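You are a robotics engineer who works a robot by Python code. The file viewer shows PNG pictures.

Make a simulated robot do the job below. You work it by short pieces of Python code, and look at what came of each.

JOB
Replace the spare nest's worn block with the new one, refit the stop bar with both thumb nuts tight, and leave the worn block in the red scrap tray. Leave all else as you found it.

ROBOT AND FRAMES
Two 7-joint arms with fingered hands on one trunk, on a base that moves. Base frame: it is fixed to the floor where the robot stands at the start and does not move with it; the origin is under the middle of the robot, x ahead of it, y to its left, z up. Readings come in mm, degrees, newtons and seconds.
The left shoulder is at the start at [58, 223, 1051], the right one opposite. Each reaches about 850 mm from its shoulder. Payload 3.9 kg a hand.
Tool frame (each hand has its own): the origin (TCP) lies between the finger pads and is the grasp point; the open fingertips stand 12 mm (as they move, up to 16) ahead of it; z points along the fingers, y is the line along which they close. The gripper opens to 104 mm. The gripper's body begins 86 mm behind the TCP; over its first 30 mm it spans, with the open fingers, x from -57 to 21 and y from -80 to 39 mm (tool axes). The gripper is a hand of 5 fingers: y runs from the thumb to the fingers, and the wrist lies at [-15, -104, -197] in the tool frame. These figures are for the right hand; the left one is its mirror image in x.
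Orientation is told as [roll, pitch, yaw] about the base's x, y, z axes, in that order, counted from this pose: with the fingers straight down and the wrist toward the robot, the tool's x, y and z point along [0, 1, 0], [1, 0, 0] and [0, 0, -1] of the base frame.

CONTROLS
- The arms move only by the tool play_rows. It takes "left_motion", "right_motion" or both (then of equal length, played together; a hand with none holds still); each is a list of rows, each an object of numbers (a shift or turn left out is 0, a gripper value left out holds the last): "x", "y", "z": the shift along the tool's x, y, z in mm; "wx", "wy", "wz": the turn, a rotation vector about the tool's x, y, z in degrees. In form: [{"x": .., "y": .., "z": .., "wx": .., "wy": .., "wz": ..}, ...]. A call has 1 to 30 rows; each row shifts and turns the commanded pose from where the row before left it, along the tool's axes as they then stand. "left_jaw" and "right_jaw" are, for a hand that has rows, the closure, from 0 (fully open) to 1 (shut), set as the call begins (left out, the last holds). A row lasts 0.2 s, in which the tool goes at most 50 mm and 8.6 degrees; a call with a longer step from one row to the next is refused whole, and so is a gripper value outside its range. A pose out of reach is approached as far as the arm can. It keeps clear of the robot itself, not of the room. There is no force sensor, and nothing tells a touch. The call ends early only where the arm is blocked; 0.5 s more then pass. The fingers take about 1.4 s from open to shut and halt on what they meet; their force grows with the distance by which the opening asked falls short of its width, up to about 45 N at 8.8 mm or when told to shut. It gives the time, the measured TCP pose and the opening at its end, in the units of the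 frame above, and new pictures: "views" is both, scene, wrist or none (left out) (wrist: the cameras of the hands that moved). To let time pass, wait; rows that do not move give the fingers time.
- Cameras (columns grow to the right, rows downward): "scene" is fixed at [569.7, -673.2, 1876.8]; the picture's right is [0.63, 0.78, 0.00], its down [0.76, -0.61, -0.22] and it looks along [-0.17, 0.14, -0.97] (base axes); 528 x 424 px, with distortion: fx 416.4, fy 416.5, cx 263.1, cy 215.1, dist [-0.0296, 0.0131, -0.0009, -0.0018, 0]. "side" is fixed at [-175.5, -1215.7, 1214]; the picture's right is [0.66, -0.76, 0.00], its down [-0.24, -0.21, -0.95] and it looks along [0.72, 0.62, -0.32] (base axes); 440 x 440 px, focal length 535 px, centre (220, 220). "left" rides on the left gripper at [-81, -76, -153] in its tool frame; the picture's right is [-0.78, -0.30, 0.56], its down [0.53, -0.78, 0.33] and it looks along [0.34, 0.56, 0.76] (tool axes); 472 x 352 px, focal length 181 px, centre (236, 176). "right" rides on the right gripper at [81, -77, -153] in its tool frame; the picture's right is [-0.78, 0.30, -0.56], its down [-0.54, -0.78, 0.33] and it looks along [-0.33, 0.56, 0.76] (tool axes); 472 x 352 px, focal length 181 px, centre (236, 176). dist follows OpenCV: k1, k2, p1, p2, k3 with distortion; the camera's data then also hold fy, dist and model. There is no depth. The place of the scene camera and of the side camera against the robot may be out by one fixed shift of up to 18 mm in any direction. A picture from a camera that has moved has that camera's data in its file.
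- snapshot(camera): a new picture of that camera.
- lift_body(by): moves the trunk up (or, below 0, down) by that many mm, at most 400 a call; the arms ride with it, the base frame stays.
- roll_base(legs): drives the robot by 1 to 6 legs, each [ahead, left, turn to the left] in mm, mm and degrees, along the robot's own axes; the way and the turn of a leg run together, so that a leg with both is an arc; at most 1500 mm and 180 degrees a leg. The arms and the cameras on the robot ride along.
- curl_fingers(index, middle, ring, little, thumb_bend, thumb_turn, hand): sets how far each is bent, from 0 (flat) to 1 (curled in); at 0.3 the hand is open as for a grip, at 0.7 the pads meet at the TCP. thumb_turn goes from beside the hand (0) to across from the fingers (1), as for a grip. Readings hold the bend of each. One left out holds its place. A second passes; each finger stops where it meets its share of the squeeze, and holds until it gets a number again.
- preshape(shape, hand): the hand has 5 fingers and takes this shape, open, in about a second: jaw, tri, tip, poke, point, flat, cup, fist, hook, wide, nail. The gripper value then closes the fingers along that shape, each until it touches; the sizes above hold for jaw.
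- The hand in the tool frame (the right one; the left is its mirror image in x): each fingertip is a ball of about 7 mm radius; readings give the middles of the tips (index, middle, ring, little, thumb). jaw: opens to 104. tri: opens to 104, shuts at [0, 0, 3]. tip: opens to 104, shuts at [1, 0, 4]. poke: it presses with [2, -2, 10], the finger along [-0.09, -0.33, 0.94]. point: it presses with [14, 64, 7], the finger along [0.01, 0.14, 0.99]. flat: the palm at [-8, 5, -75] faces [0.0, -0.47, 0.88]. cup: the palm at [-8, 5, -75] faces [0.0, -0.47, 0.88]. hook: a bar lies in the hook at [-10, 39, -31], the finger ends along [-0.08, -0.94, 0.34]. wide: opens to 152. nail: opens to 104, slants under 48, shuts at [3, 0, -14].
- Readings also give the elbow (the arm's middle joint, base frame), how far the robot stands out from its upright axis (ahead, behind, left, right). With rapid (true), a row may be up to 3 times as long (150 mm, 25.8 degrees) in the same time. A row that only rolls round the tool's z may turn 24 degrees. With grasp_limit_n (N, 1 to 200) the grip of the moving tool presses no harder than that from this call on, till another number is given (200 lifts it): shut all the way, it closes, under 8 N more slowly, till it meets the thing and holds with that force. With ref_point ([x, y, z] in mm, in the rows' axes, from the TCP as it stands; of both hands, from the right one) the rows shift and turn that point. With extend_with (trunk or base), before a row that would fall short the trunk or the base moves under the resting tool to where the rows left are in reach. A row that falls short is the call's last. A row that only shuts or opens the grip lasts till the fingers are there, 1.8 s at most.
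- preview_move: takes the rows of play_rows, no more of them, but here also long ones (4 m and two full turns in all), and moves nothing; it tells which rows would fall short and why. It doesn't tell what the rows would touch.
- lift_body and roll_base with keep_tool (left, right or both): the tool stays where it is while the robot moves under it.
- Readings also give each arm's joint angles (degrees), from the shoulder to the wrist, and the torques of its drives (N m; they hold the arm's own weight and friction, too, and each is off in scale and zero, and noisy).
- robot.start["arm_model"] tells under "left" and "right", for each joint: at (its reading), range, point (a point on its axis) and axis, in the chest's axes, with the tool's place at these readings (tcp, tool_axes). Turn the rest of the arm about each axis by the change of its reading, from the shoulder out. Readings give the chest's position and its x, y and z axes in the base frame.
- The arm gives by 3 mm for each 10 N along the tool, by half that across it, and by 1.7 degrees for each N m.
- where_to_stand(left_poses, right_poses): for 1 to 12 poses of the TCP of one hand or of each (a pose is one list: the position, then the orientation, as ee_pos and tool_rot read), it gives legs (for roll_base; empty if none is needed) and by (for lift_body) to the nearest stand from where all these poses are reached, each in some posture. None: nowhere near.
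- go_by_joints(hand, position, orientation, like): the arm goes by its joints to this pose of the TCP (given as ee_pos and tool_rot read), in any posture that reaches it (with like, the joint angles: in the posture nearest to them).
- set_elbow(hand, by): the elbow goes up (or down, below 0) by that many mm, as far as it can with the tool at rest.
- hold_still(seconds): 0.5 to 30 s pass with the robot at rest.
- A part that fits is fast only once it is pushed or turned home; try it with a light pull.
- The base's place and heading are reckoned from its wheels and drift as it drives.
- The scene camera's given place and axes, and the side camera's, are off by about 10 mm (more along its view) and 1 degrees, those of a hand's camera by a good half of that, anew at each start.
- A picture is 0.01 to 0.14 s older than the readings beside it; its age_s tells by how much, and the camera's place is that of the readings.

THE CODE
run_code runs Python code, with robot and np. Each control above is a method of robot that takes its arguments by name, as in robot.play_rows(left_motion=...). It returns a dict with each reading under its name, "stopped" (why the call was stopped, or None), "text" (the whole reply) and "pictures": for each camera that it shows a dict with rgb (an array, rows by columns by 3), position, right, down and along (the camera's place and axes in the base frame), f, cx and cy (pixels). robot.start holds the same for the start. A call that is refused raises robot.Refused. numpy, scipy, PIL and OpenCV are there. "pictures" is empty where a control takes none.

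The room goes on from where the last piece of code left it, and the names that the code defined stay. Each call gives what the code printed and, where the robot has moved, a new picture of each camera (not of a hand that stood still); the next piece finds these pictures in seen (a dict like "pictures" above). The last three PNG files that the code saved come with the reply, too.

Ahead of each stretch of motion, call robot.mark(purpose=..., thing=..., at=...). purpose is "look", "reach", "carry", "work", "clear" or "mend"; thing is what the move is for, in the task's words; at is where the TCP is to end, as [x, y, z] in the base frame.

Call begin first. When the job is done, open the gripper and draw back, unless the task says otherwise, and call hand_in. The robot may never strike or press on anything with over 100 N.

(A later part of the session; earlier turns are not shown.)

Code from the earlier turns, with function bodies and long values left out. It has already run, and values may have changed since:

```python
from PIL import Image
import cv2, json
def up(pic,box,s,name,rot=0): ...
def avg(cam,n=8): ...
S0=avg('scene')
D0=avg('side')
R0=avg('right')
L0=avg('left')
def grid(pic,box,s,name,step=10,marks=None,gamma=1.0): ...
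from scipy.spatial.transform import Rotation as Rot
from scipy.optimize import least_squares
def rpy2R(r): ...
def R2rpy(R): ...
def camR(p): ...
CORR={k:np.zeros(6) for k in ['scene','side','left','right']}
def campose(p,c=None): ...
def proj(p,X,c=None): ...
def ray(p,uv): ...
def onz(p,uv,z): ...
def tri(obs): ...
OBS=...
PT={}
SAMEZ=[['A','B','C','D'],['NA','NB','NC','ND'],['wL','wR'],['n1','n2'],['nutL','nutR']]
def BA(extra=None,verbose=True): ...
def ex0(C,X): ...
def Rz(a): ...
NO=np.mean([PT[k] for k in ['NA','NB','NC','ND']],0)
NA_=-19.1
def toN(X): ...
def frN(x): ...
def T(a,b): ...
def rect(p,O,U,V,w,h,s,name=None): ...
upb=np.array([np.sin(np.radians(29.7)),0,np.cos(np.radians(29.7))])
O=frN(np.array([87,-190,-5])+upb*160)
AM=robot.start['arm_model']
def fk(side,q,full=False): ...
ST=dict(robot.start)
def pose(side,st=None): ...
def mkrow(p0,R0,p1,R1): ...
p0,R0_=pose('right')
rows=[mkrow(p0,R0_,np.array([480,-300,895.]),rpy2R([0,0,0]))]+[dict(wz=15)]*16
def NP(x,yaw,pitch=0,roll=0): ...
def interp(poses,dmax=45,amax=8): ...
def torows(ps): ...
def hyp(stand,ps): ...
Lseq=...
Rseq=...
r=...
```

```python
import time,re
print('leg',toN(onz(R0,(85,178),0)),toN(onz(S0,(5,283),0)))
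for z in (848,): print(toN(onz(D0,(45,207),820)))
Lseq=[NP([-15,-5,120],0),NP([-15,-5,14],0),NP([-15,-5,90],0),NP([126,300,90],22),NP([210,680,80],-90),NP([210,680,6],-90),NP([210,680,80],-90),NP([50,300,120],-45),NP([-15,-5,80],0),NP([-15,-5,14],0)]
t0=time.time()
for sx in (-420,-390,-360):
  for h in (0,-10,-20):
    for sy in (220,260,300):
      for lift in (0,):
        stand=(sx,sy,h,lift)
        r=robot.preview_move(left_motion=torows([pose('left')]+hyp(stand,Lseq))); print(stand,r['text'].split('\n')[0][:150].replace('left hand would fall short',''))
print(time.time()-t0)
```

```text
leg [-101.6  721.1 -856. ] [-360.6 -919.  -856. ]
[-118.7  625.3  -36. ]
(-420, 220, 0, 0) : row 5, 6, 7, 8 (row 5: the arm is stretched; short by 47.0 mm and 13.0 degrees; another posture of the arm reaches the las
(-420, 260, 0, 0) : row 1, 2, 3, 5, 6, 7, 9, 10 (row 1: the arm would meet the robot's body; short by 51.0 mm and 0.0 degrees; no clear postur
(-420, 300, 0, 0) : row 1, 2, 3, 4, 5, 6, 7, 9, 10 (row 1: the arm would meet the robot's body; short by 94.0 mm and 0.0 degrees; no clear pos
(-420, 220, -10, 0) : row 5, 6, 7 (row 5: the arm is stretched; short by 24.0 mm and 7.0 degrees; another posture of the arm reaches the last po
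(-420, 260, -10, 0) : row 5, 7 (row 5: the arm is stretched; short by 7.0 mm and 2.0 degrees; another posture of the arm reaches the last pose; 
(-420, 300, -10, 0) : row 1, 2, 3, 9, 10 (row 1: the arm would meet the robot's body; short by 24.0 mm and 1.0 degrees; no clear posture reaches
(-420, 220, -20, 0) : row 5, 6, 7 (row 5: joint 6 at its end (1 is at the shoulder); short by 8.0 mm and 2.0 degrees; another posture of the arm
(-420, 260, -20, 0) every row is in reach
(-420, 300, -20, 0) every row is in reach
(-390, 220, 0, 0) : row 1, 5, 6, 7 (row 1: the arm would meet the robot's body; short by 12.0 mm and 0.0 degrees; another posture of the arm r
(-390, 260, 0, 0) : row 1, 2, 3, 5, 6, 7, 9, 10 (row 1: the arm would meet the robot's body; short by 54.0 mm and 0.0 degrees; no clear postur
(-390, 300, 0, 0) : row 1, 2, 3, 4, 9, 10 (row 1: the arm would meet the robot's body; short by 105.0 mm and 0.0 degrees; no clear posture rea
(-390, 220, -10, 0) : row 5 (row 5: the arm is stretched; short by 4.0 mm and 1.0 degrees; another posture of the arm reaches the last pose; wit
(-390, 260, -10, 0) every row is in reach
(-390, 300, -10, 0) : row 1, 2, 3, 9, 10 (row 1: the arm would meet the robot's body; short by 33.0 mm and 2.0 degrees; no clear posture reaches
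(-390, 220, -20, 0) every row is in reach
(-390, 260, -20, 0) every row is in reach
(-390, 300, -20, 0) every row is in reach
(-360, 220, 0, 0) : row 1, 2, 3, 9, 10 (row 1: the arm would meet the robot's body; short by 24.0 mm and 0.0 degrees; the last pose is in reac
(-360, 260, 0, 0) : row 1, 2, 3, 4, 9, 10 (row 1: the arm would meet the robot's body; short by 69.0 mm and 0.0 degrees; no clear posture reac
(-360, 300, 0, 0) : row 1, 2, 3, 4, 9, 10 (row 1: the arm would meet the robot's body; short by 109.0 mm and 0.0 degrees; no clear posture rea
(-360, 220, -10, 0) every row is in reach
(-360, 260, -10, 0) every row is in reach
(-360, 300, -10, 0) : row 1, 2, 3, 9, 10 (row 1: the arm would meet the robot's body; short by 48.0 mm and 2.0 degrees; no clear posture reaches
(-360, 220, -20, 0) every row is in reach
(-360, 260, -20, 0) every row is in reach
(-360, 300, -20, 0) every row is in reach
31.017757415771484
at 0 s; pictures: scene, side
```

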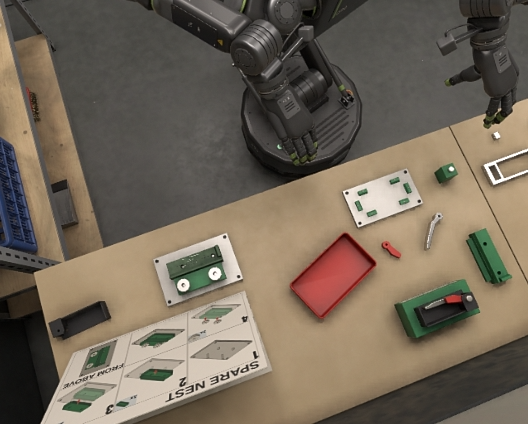

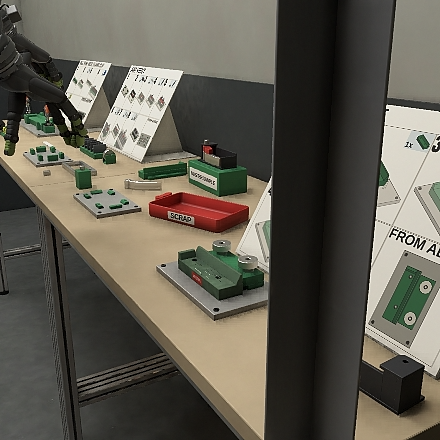

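```python
stand=(-400,275,-20,0)
Lpark=hyp(stand,[NP([0,420,200],-20)])
print(Lpark[0][0])
for seq in (Rseq[:8],Rseq[:1]+Rseq[10:],Rseq[:1]+[NP([30,38,40],a) for a in (-90,-135,-150)],Rseq[:1]+[NP([30,-38,40],a) for a in (-90,-135,-150)],Rseq[:1]+[NP([30,38,40],a) for a in (45,90,135,160,180)]):
    rr=torows([pose('right'),pose('right')]+hyp(stand,seq)); ll=torows([pose('left')]+Lpark*(len(seq)+1))
    r=robot.preview_move(right_motion=rr,left_motion=ll); print([l[:200] for l in r['text'].split('\n') if 'fingertips' not in l])
r=robot.preview_move(left_motion=torows([pose('left')]+hyp(stand,Lseq))); print(r['text'][:200])
tgt=frN([stand[0],stand[1],0]); print(tgt, NA_+stand[2])
```

```text
[ 326.3  273.1 1056. ]
['every row is in reach']
['every row is in reach']
['every row is in reach']
['every row is in reach']
['every row is in reach']
every row is in reach
left fingertips at the last pose, as now bent (base frame): [[513.0, -117.0, 868.0], [508.0, -101.0, 867.0], [504.0, -84.0, 871.0], [496.0, -71.0, 890.0], [401.0, -151.0, 869.0]]
[  90.4 -338.8  856. ] -39.1
at 0 s; pictures: scene, side
```

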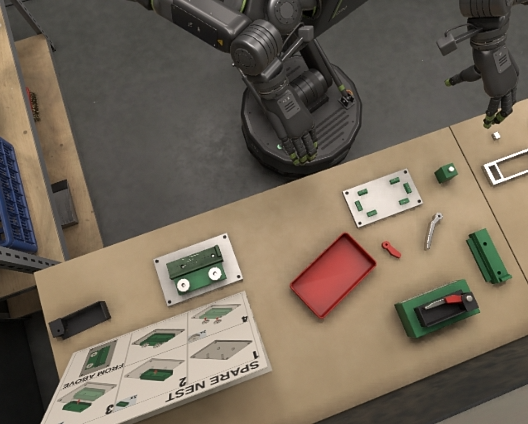

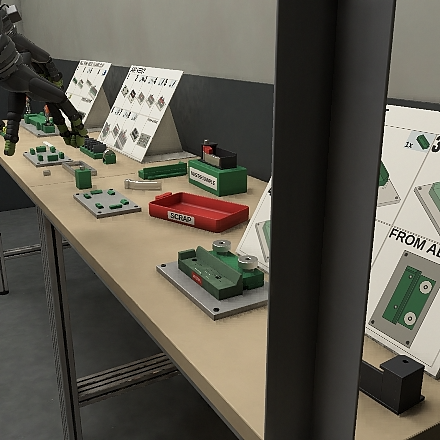

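```python
LOG=[]
def upd(r):
    global ST
    ST=dict(ST); ST.update({k:v for k,v in r.items() if k!='pictures'}); LOG.append({k:v for k,v in r.items() if k not in('pictures',)})
    if r.get('stopped'): print('STOPPED',r['stopped'])
    return r
th=np.radians(-39.3); M=np.array([[np.sin(th)/th,-(1-np.cos(th))/th],[(1-np.cos(th))/th,np.sin(th)/th]])
al=np.linalg.solve(M,tgt[:2]-np.array([.5,.1])); print(al)
robot.mark(purpose='reach',thing='thumb nuts of the spare nest',at=[float(v) for v in (tgt*[1,1,0]+Rz(-39.1)@np.array([310,-381,1035]))])
r=upd(robot.roll_base(legs=[[float(al[0]),float(al[1]),-39.3]])); print(r['text'])
```

```text
[ 202.6 -294.7]
t: 3.0
left_ee_pos: [423.6, -709.4, 1084.4]
left_tool_rot: [0.0, 0.1, -40.5]
left_width: 103.6
left_shape: jaw
left_bend: [0.3, 0.3, 0.3, 0.3, 0.3, 0.97]
left_fingertips: [[-6.6, 58.3, 3.1], [10.8, 59.4, 3.8], [27.7, 59.6, 0.4], [43.0, 57.1, -18.7], [0.2, -58.9, 2.9]]
left_joint angles: [112.7, 1.2, -62.3, 84.9, 61.6, -112.4, 72.1]
left_joint torques: [14.95, 0.83, 2.87, 1.15, -0.83, 0.27, -0.02]
left_elbow: [511.4, -415.7, 1133.4]
right_ee_pos: [77.6, -824.2, 1034.5]
right_tool_rot: [0.0, -0.1, -40.5]
right_width: 104.0
right_shape: jaw
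right_bend: [0.3, 0.3, 0.3, 0.3, 0.3, 0.97]
right_fingertips: [[6.3, 58.2, 2.0], [-11.1, 58.6, 4.0], [-27.7, 59.2, 0.4], [-42.9, 56.7, -19.0], [0.0, -58.9, 2.1]]
right_joint angles: [56.0, 133.6, -24.2, 132.8, 119.3, -55.4, 20.2]
right_joint torques: [0.02, 7.13, 4.4, -4.56, -0.23, 0.76, -0.05]
right_elbow: [-281.9, -630.8, 1216.8]
trunk travel left (down, up): [-175.0, 216.0]
robot x, y, heading: [90.0, -332.4, -40.5]
stands out: [575.0, 424.0, 286.0, 544.0]
chest position: [101.1, -347.3, 1056.5]
chest axes: [[0.75, -0.64, -0.1669], [0.6493, 0.7605, 0.0017], [0.1259, -0.1097, 0.986]]
at 3 s; pictures: scene, right, left, side
```

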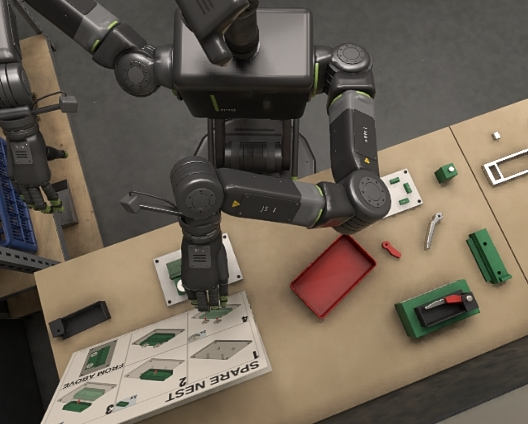

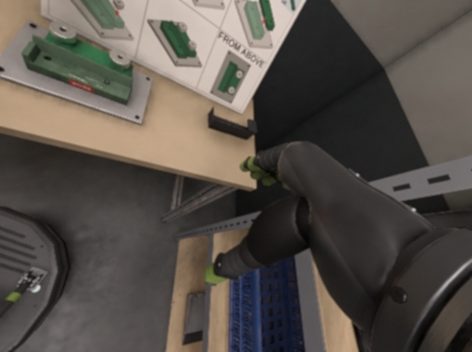

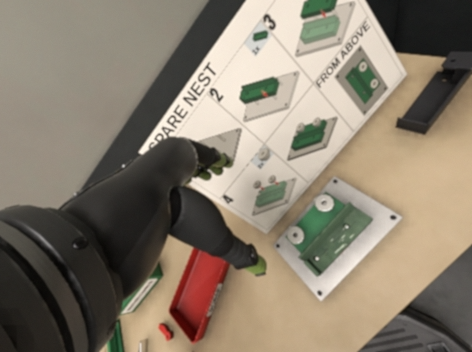

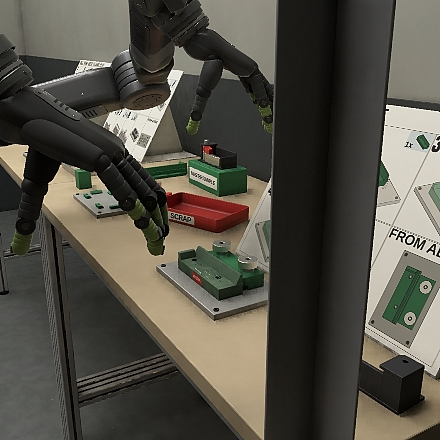

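```python
def shot(cam,n=8):
    p=avg(cam,n); p['cam']=cam; p['st']=dict(ST); return p
S1=shot('scene',4);D1=shot('side',4);R1=shot('right',12);L1=shot('left',12)
keys=['NA','NB','NC','ND','nutL','nutR','wL','wR']
grid(L1,(265,168,410,308),9,'a.png',marks=[proj(L1,PT[k]) for k in keys])
grid(R1,(0,10,165,135),8,'b.png',marks=[proj(R1,PT[k]) for k in keys])
def tips(side,st):
    p,R=pose(side,st); return p+np.array(st[side+'_fingertips'])@R.T
grid(D1,(0,80,290,270),5,'c.png',marks=[proj(D1,x) for s in ('left','right') for x in tips(s,ST)])
```

```text
at 3 s; pictures: a.png, b.png, c.png
```

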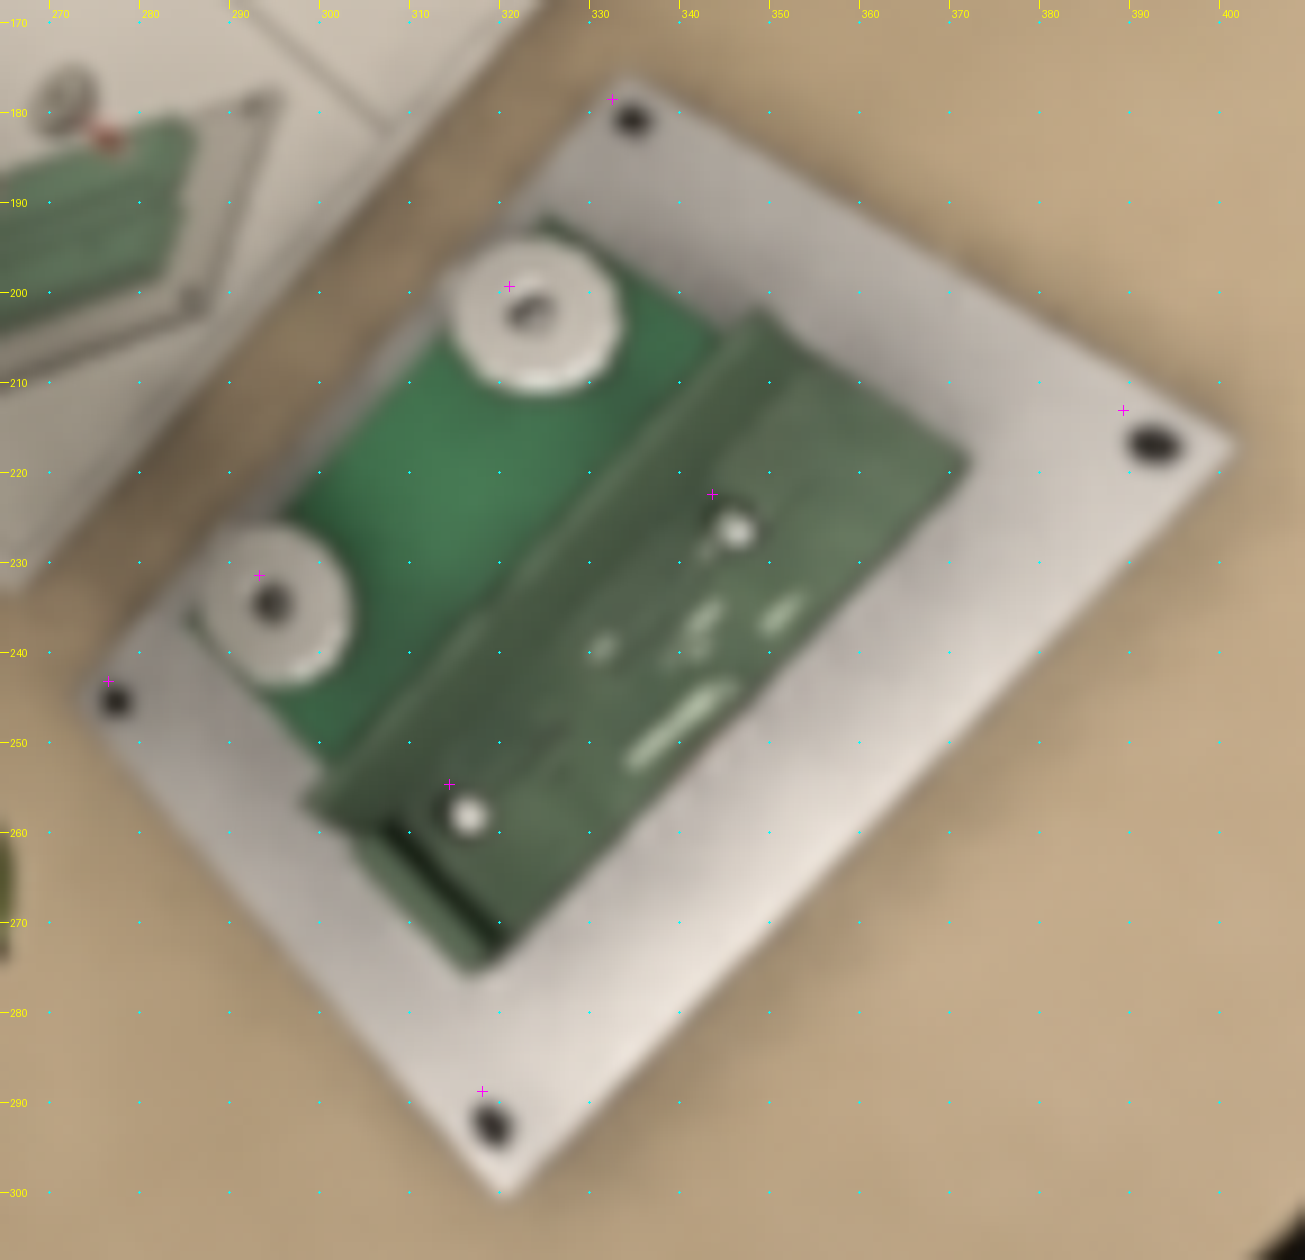

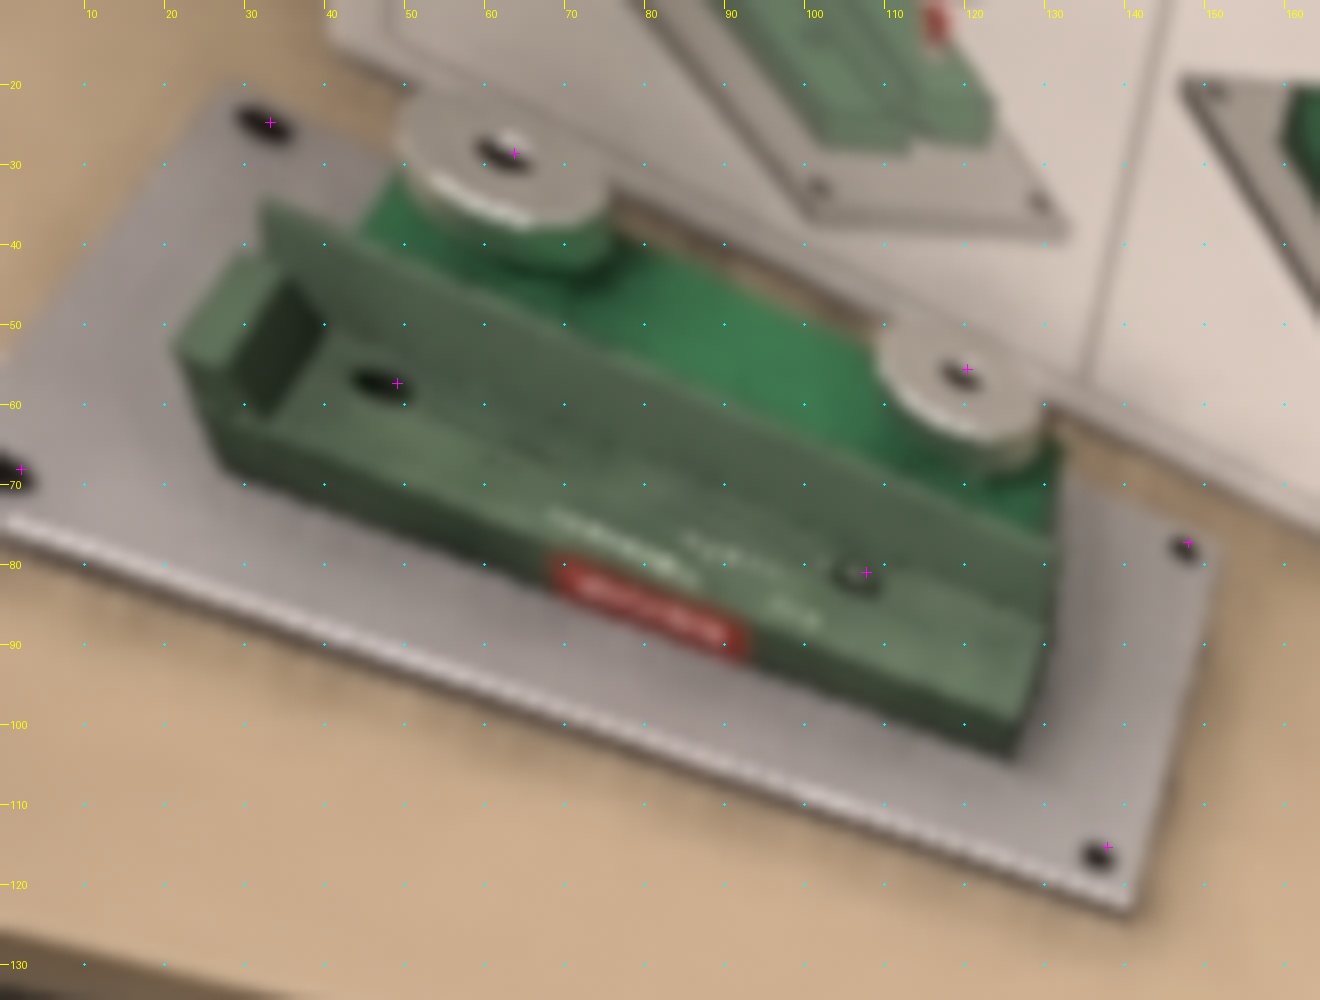

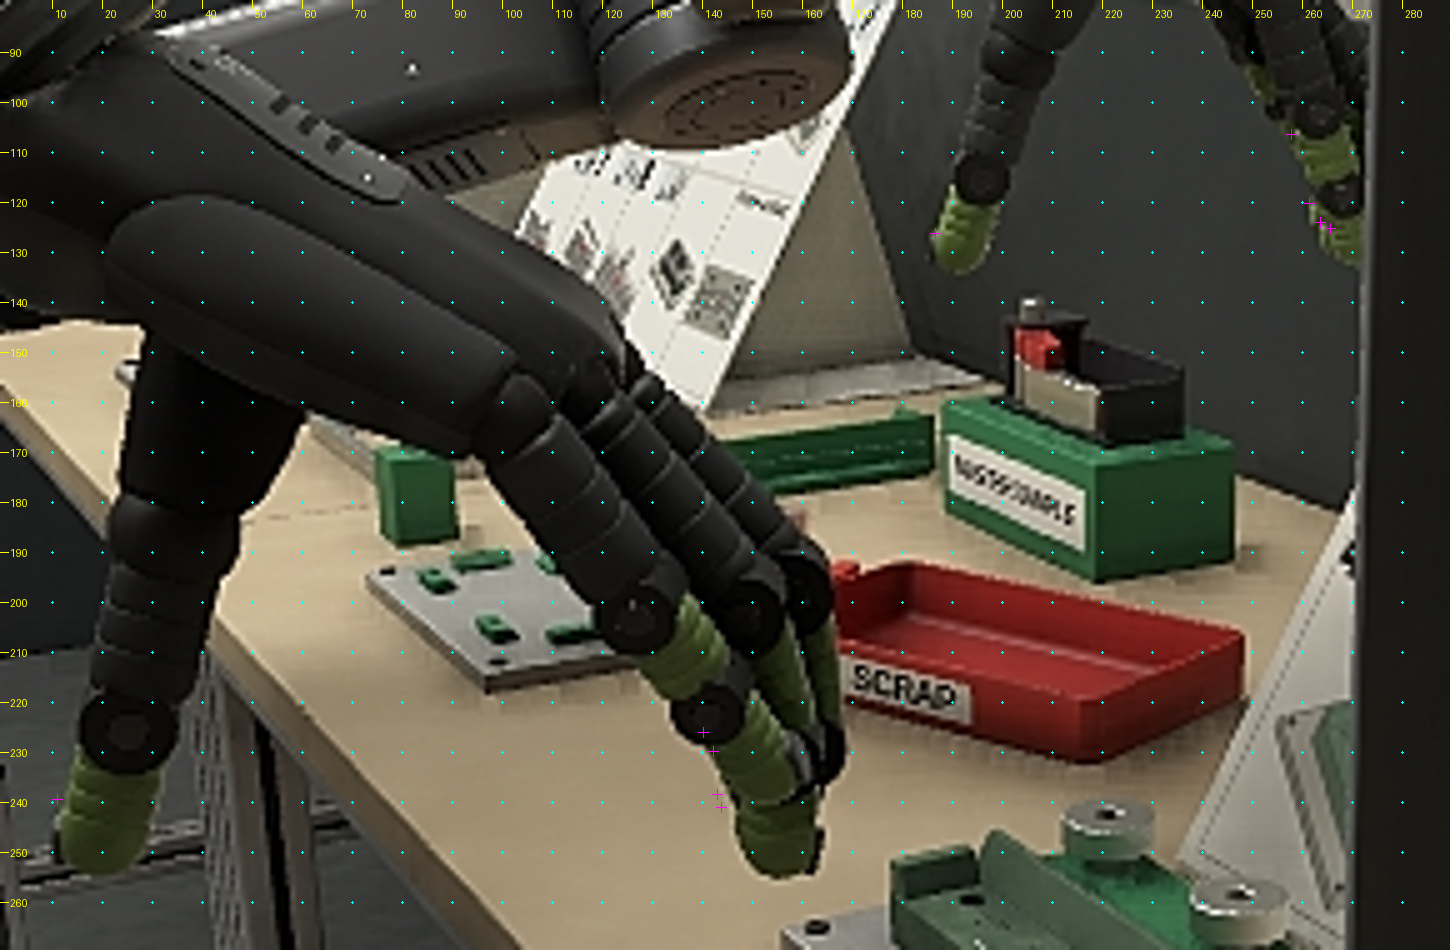

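```python
def montage(items,name,s=14,r=16,cols=3):
    from PIL import ImageDraw
    ims=[]
    for it in items:
        p,uv=it[:2]; u,v=int(round(uv[0])),int(round(uv[1]))
        grid(p,(u-r,v-r,u+r,v+r),s,'/tmp/_t.bmp',step=5,marks=it[2] if len(it)>2 else [uv]); ims.append(Image.open('/tmp/_t.bmp').copy())
    W=2*r*s; rows=(len(ims)+cols-1)//cols
    o=Image.new('RGB',(W*cols,W*rows))
    for i,im in enumerate(ims): o.paste(im,((i%cols)*W,(i//cols)*W))
    o.save(name)
st0=robot.start
for p in (S0,D0,R0,L0): p['st']=st0
it=[(R1,proj(R1,tips('right',ST)[4])),(L1,proj(L1,tips('left',ST)[4])),(D1,proj(D1,tips('right',ST)[4])+[8,5],[proj(D1,tips('right',ST)[4])]),(D1,proj(D1,tips('left',ST)[4])),(D0,proj(D0,tips('right',st0)[4])+[8,0],[proj(D0,tips('right',st0)[4])]),(S0,proj(S0,tips('left',st0)[4])),(S0,proj(S0,tips('right',st0)[1]),[proj(S0,x) for x in tips('right',st0)]),(S1,proj(S1,tips('left',ST)[1]),[proj(S1,x) for x in tips('left',ST)]),(S1,proj(S1,tips('right',ST)[4]))]
montage(it,'a.png')
```

```text
at 3 s; pictures: a.png
```

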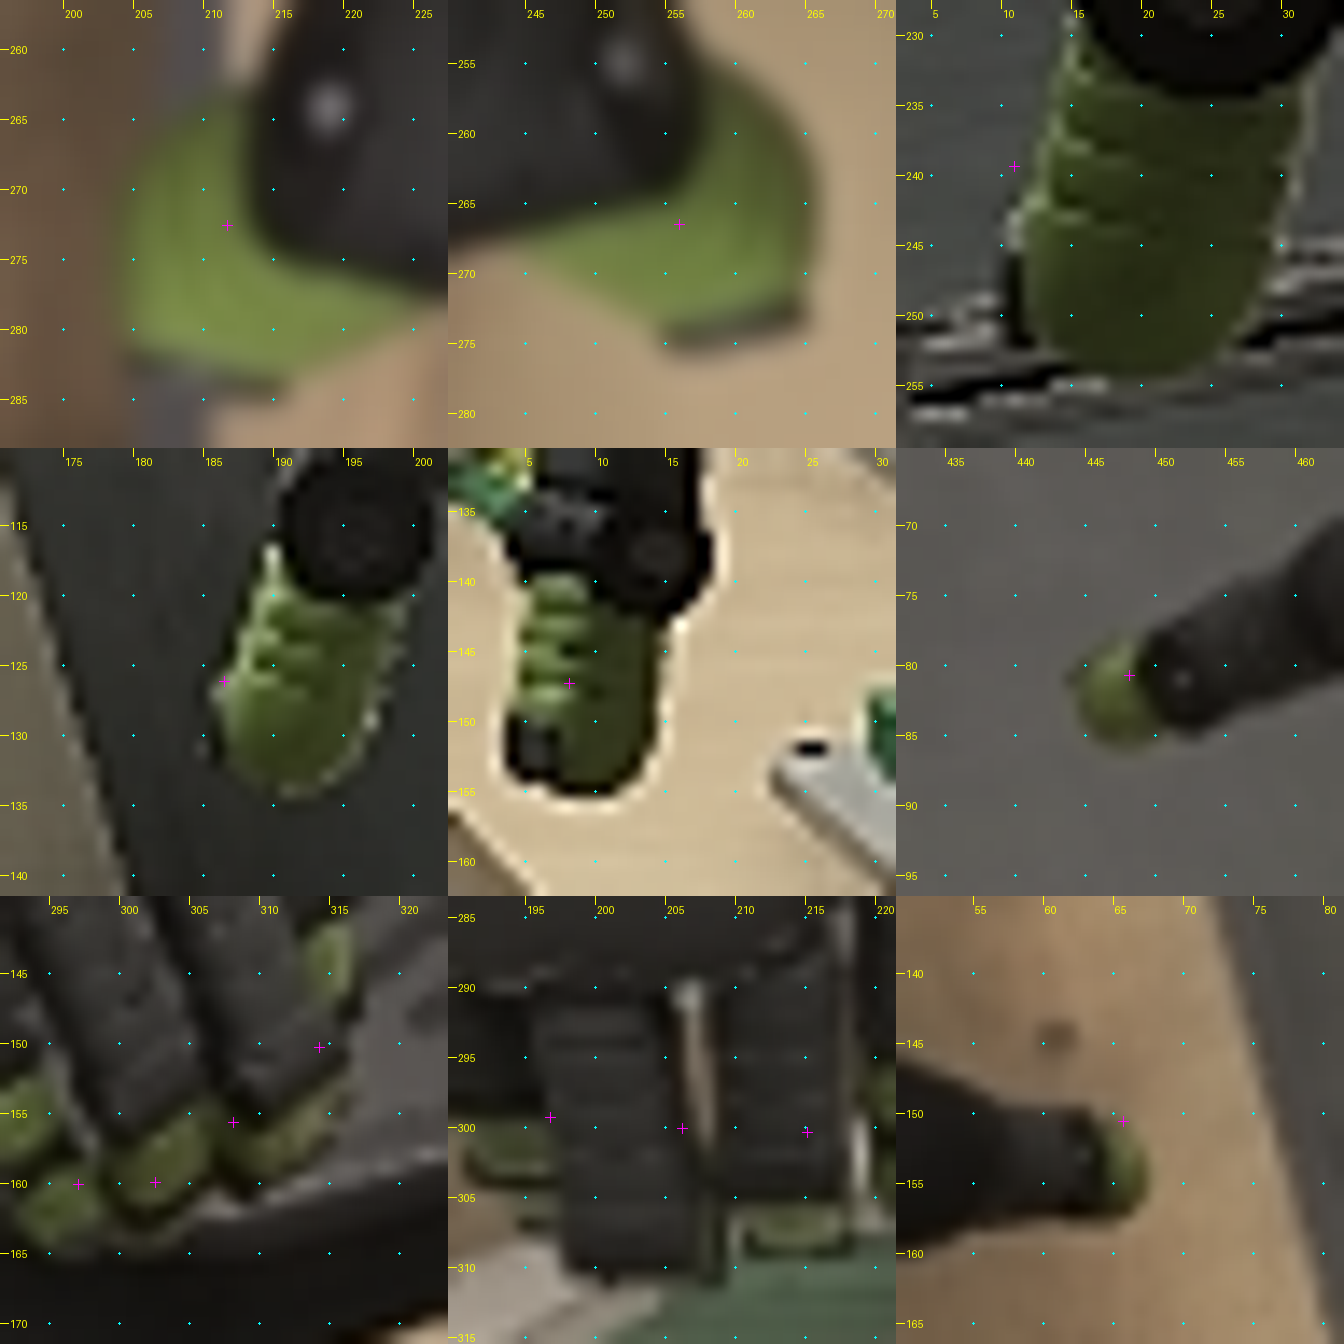

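```python
G=np.zeros(3)
R0['pre']=True; L0['pre']=True
def campose(p,c=None,g=None,d=None):
    c=CORR[p['cam']] if c is None else c
    if '_R' not in p: p['_R']=camR(p)
    R=p['_R']; o=np.array(p['position'],float)+R@c[:3]; R=R@Rot.from_rotvec(np.radians(c[3:6])).as_matrix()
    if p.get('pre'):
        g=G if g is None else g; Q=Rz(g[2]); o=Q@o+[g[0],g[1],0]; R=Q@R
    d=p.get('d') if d is None else d
    if d is not None: o=o+d[:3]; R=Rot.from_rotvec(np.radians(d[3:])).as_matrix()@R
    return o,R
def projoR(p,X,o,R):
    q=(np.atleast_2d(X)-o)@R; x=q[:,0]/q[:,2]; y=q[:,1]/q[:,2]
    if 'dist' in p:
        k1,k2,p1,p2,k3=p['dist']; r2=x*x+y*y; f=1+k1*r2+k2*r2**2+k3*r2**3
        x,y=x*f+2*p1*x*y+p2*(r2+2*x*x), y*f+p1*(r2+2*y*y)+2*p2*x*y
    uv=np.stack([p['f']*x+p['cx']-.5,p.get('fy',p['f'])*y+p['cy']-.5],1)
    return uv if np.ndim(X)>1 else uv[0]
def proj(p,X): return projoR(p,X,*campose(p))
def blob(p,uv,r=4,dark=True):
    g=p['rgb'].astype(float).mean(2); u,v=uv
    for it in range(3):
        u0,v0=int(round(u)),int(round(v)); R_=int(np.ceil(r))+1
        yy,xx=np.mgrid[v0-R_:v0+R_+1,u0-R_:u0+R_+1]
        ok=(yy>=0)&(xx>=0)&(yy<g.shape[0])&(xx<g.shape[1]); w=g[np.clip(yy,0,g.shape[0]-1),np.clip(xx,0,g.shape[1]-1)]
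        if not dark: w=-w
        d=np.hypot(xx-u,yy-v); bg=np.median(w[(d>r-1)&(d<r+1)&ok]); lo=w[d<r].min()
        k=np.clip((bg-w)/(bg-lo)-.3,0,None)*(d<r)*ok
        u,v=(k*xx).sum()/k.sum(),(k*yy).sum()/k.sum()
    return (float(u),float(v))
for k,uv,r_ in [('NA',(319.3,292.6),4.5),('NB',(277.5,245.5),3.5),('NC',(392.8,216.9),5),('ND',(334.8,180.9),3.5)]:
    b=blob(L1,uv,r_); print(k,uv,b); OBS[k].append((L1,b,.2))
for k,uv,r_ in [('NB',(32.5,25.1),5.5),('NC',(136.7,116.6),3.5),('ND',(147.5,78.0),3.2)]:
    b=blob(R1,uv,r_); print(k,uv,b); OBS[k].append((R1,b,.2))
OBS['nutL']+=[(L1,(294.7,234.5),.4),(R1,(62.6,28.5),.4)]
OBS['nutR']+=[(L1,(323.6,202.2),.4),(R1,(119.7,56.2),.4)]
OBS['wL']+=[(R1,(47.3,57.6),.4)]; OBS['wR']+=[(R1,(106.5,81.7),.4)]
for k in ['A','B','C','D','NA','NB','NC','ND']:
    for i,o in enumerate(OBS[k]):
        if o[0] is S0: OBS[k][i]=(S0,blob(S0,o[1],3),.15)
KNOWN=[(R1,(213.5,272.8),tips('right',ST)[4],.8,False),(L1,(256.3,264.8),tips('left',ST)[4],.8,False),
(D1,(20.2,245.8),tips('right',ST)[4],.7,False),(D1,(191.7,128.8),tips('left',ST)[4],.5,False),(S1,(63.3,153.5),tips('right',ST)[4],.7,False),
(D0,(9.0,149.8),tips('right',st0)[4],.6,True),(S0,(448.0,82.2),tips('left',st0)[4],.5,True)]
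from scipy.sparse import lil_matrix
def BA(extra=ex0,verbose=True,show=None):
    global G
    cams=list(CORR); names=list(OBS)
    for k in names:
        if k not in PT: PT[k]=tri([o[:2] for o in OBS[k]])
    pics={}
    for k in names:
        for o in OBS[k]: pics.setdefault(id(o[0]),[o[0],[]])[1].append((k,o[1],o[2] if len(o)>2 else .3))
    for o in KNOWN: pics.setdefault(id(o[0]),[o[0],[]])
    hp=[v[0] for v in pics.values() if v[0]['cam'] in('left','right')]
    n0=30+3*len(names)
    x0=np.concatenate([CORR[c] for c in cams]+[np.zeros(3),G]+[PT[k] for k in names]+[p.get('d',np.zeros(6)) for p in hp])
    def unpack(x):
        return {c:x[6*i:6*i+6] for i,c in enumerate(cams)},x[24:27],x[27:30],{k:x[30+3*i:33+3*i] for i,k in enumerate(names)},{id(p):x[n0+6*i:n0+6*i+6] for i,p in enumerate(hp)}
    def res(x):
        C,sh,g,X,Dd=unpack(x); r=[]; cp={}
        for i,(p,l) in pics.items():
            cp[i]=campose(p,C[p['cam']],g,Dd.get(i))
            if l: r+=list(((projoR(p,np.array([X[a[0]] for a in l]),*cp[i])-np.array([a[1] for a in l]))/np.array([a[2] for a in l])[:,None]).ravel())
        for p,uv,Xk,s,pre in KNOWN:
            if pre: Xk=Rz(g[2])@Xk+[g[0],g[1],0]
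            r+=list((projoR(p,Xk,*(cp[id(p)] if p['cam'] in('scene','side') else campose(p,C[p['cam']],g,np.zeros(6))))-uv)/s)
        for c,p in (('scene',S0),('side',D0)):
            r+=list((C[c][:3]-p['_R'].T@sh)/np.array([7,7,10]))+list(C[c][3:]/0.7)
        r+=list(sh/10)+list(g/[6,6,.6])
        for c in ('left','right'): r+=list(C[c][:3]/np.array([3.5,3.5,5]))+list(C[c][3:]/0.4)
        for d in Dd.values(): r+=list(d[:3]/.3)+list(d[3:]/.07)
        for gz in SAMEZ:
            for k in gz[1:]: r.append((X[k][2]-X[gz[0]][2])/0.2)
        if extra: r+=extra(C,X)
        return np.array(r)
    s=least_squares(res,x0,loss='soft_l1',f_scale=2,max_nfev=30)
    C,sh,G,X,Dd=unpack(s.x); CORR.update(C); PT.update(X)
    for p in hp: p['d']=Dd[id(p)]
    sd=np.sqrt(np.diag(np.linalg.pinv(s.jac.T@s.jac)))
    if verbose:
        print('cost',s.cost,'G',np.round(G,2).tolist())
        for i,c in enumerate(cams): print(c,C[c][:3],np.round(C[c][3:],2).tolist(),sd[6*i:6*i+3])
        for i,k in enumerate(names):
            if show is None or k in show: print(k,X[k],'sd',sd[30+3*i:33+3*i],'res',[round(float(np.linalg.norm(proj(o[0],X[k])-o[1])),1) for o in OBS[k]])
        print('known',[(proj(p,(Rz(G[2])@Xk+[G[0],G[1],0]) if pre else Xk)-uv).round(1).tolist() for p,uv,Xk,s,pre in KNOWN])
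        print('d',[np.round(p['d'],2).tolist() for p in hp][-4:])
def setN():
    global NO,NA_
    NO=np.mean([PT[k] for k in ['NA','NB','NC','ND']],0)
    d=PT['NA']+PT['NB']-PT['NC']-PT['ND']; e=PT['NB']+PT['ND']-PT['NA']-PT['NC']
    NA_=.75*(np.degrees(np.arctan2(d[1],d[0]))-90)+.25*np.degrees(np.arctan2(e[1],e[0]))
    print('NO',NO,'NA',round(NA_,2),{k:toN(PT[k]).round(1).tolist() for k in ['NA','NB','NC','ND','nutL','nutR','wL','wR','n1','n2']})
BA(); setN()
```

```text
NA (319.3, 292.6) (319.2643849699864, 292.6022617981627)
NB (277.5, 245.5) (277.37781350482317, 245.38886655948556)
NC (392.8, 216.9) (392.72732874602025, 216.9560953065626)
ND (334.8, 180.9) (334.7755066987289, 180.9182411542425)
NB (32.5, 25.1) (32.667866743471585, 25.284546210957505)
NC (136.7, 116.6) (136.7039691980217, 116.74848181305956)
ND (147.5, 78.0) (147.5408138981437, 78.26665873393621)
cost 17.573939482040537 G [1.0, 1.31, -0.52]
scene [ -9.4 -11.5  22.6] [0.4, 0.22, 0.65] [3.8 4.6 2.4]
side [-15.5   8.1  -3.6] [-0.03, 0.57, 0.16] [2.2 1.2 2.5]
left [-1.8  2.5 -4.7] [-0.32, -0.14, -0.21] [1.  1.1 1.1]
right [-0.1 -2.9  2.3] [-0.15, 0.09, -0.33] [0.8 0.9 0.8]
A [ 515.4 -170.1  860.4] sd [1.7 2.5 1.4] res [0.1, 0.2, 0.1, 0.3]
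B [ 592.9 -197.   860.4] sd [1.7 2.6 1.5] res [0.1, 0.0, 0.2, 0.1]
C [ 461.8 -322.3  860.4] sd [1.3 2.  1.4] res [0.1, 0.1, 0.2, 0.0]
D [ 538.8 -349.7  860.4] sd [1.4 2.  1.5] res [0.0, 0.0, 0.0, 0.3]
NA [ 354.  -626.3  861.2] sd [0.8 1.  1.3] res [0.1, 0.1, 0.0]
NC [ 296.6 -788.1  861.2] sd [0.8 0.7 1.2] res [0.1, 0.2, 0.2, 0.1, 0.0]
NB [ 449.9 -660.4  861.2] sd [1.1 1.1 1.3] res [0.1, 0.1, 0.1]
ND [ 392.7 -822.3  861.2] sd [1.1 0.8 1.3] res [0.0, 0.0, 0.1]
nutL [ 414.2 -698.4  900.7] sd [1.  0.9 1.2] res [0.1, 0.2, 0.2, 0.2]
nutR [ 389.1 -769.8  900.7] sd [1.  0.8 1.2] res [0.1, 0.2, 0.3, 0.1]
wL [ 373.7 -676.6  878.3] sd [0.9 0.9 1.2] res [0.3, 0.1, 0.4, 0.1]
wR [ 349.1 -747.   878.3] sd [0.9 0.8 1.2] res [0.2, 0.2, 0.1]
n1 [ 771.8 -150.9  867.8] sd [2.3 3.2 2. ] res [0.2, 0.2, 0.1]
n2 [ 842.2 -176.5  867.8] sd [2.5 3.3 2. ] res [0.0, 0.0]
red [ 619.1 -336.2  862.8] sd [1.6 2.3 1.9] res [0.0, 0.0]
pin [583.1 -99.4 904.3] sd [1.9 2.9 1.5] res [0.1, 0.1, 0.3, 0.3]
known [[-0.1, 0.1], [0.6, -0.1], [-0.1, -0.3], [-0.2, -0.0], [0.3, 0.7], [0.4, 0.0], [0.3, -0.1]]
d [[0.23, -0.04, 0.06, -0.03, -0.06, -0.02], [-0.14, 0.05, 0.07, 0.01, 0.04, -0.0], [0.1, -0.04, -0.02, -0.02, -0.03, 0.02], [-0.09, 0.09, -0.04, 0.04, 0.03, 0.03]]
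NO [ 373.3 -724.3  861.2] NA -19.51 {'NA': [-50.9, 85.9, 0.0], 'NB': [50.9, 85.8, -0.0], 'NC': [-51.0, -85.8, 0.0], 'ND': [51.0, -85.9, 0.0], 'nutL': [29.9, 38.0, 39.4], 'nutR': [30.1, -37.7, 39.5], 'wL': [-15.6, 45.0, 17.1], 'wR': [-15.3, -29.5, 17.1], 'n1': [184.1, 673.5, 6.6], 'n2': [259.0, 672.9, 6.6]}
at 3 s; pictures: none, as the robot has not moved
```

```python
def prism(prof,y0,y1):
    L=[]
    for y in (y0,y1): L.append(np.array([[x,y,z] for x,z in prof+prof[:1]],float))
    for x,z in prof: L.append(np.array([[x,y0,z],[x,y1,z]],float))
    return L
def circ(c,r,n=32): a=np.linspace(0,2*np.pi,n+1); return np.array(c,float)+np.stack([r*np.cos(a),r*np.sin(a),0*a],1)
def blockwire():
    return prism([(-35,0),(-35,17),(-5,17),(3,30.5),(5,30.5),(5,0)],-65,65)+prism([(-35,17),(-35,27.5),(-9,27.5),(-9,17)],58,65)+[circ([-15.4,45,17],4),circ([-15.4,-30,17],4)]
def barwire(): return prism([(7,7),(7,20),(47,20),(47,0),(18,0),(18,7)],-58,58)
def nutwire(c): 
    c=np.array(c,float); return [circ(c,15),circ(c-[0,0,11],15),circ(c,4.5),circ(c-[0,0,19.5],10)]
W=blockwire()+barwire()+nutwire([30,38,39.5])+nutwire([30,-38,39.5])
def ov(p,W,box,s,name,f=frN,**k): grid(p,box,s,name,marks=[proj(p,f(w)) for w in W],step=0,**k)
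ov(D0,W,(170,232,270,305),14,'a.png'); ov(R1,W,(15,15,140,110),11,'b.png'); ov(L1,W,(278,185,380,282),12,'c.png')
```

```text
at 3 s; pictures: a.png, b.png, c.png
```

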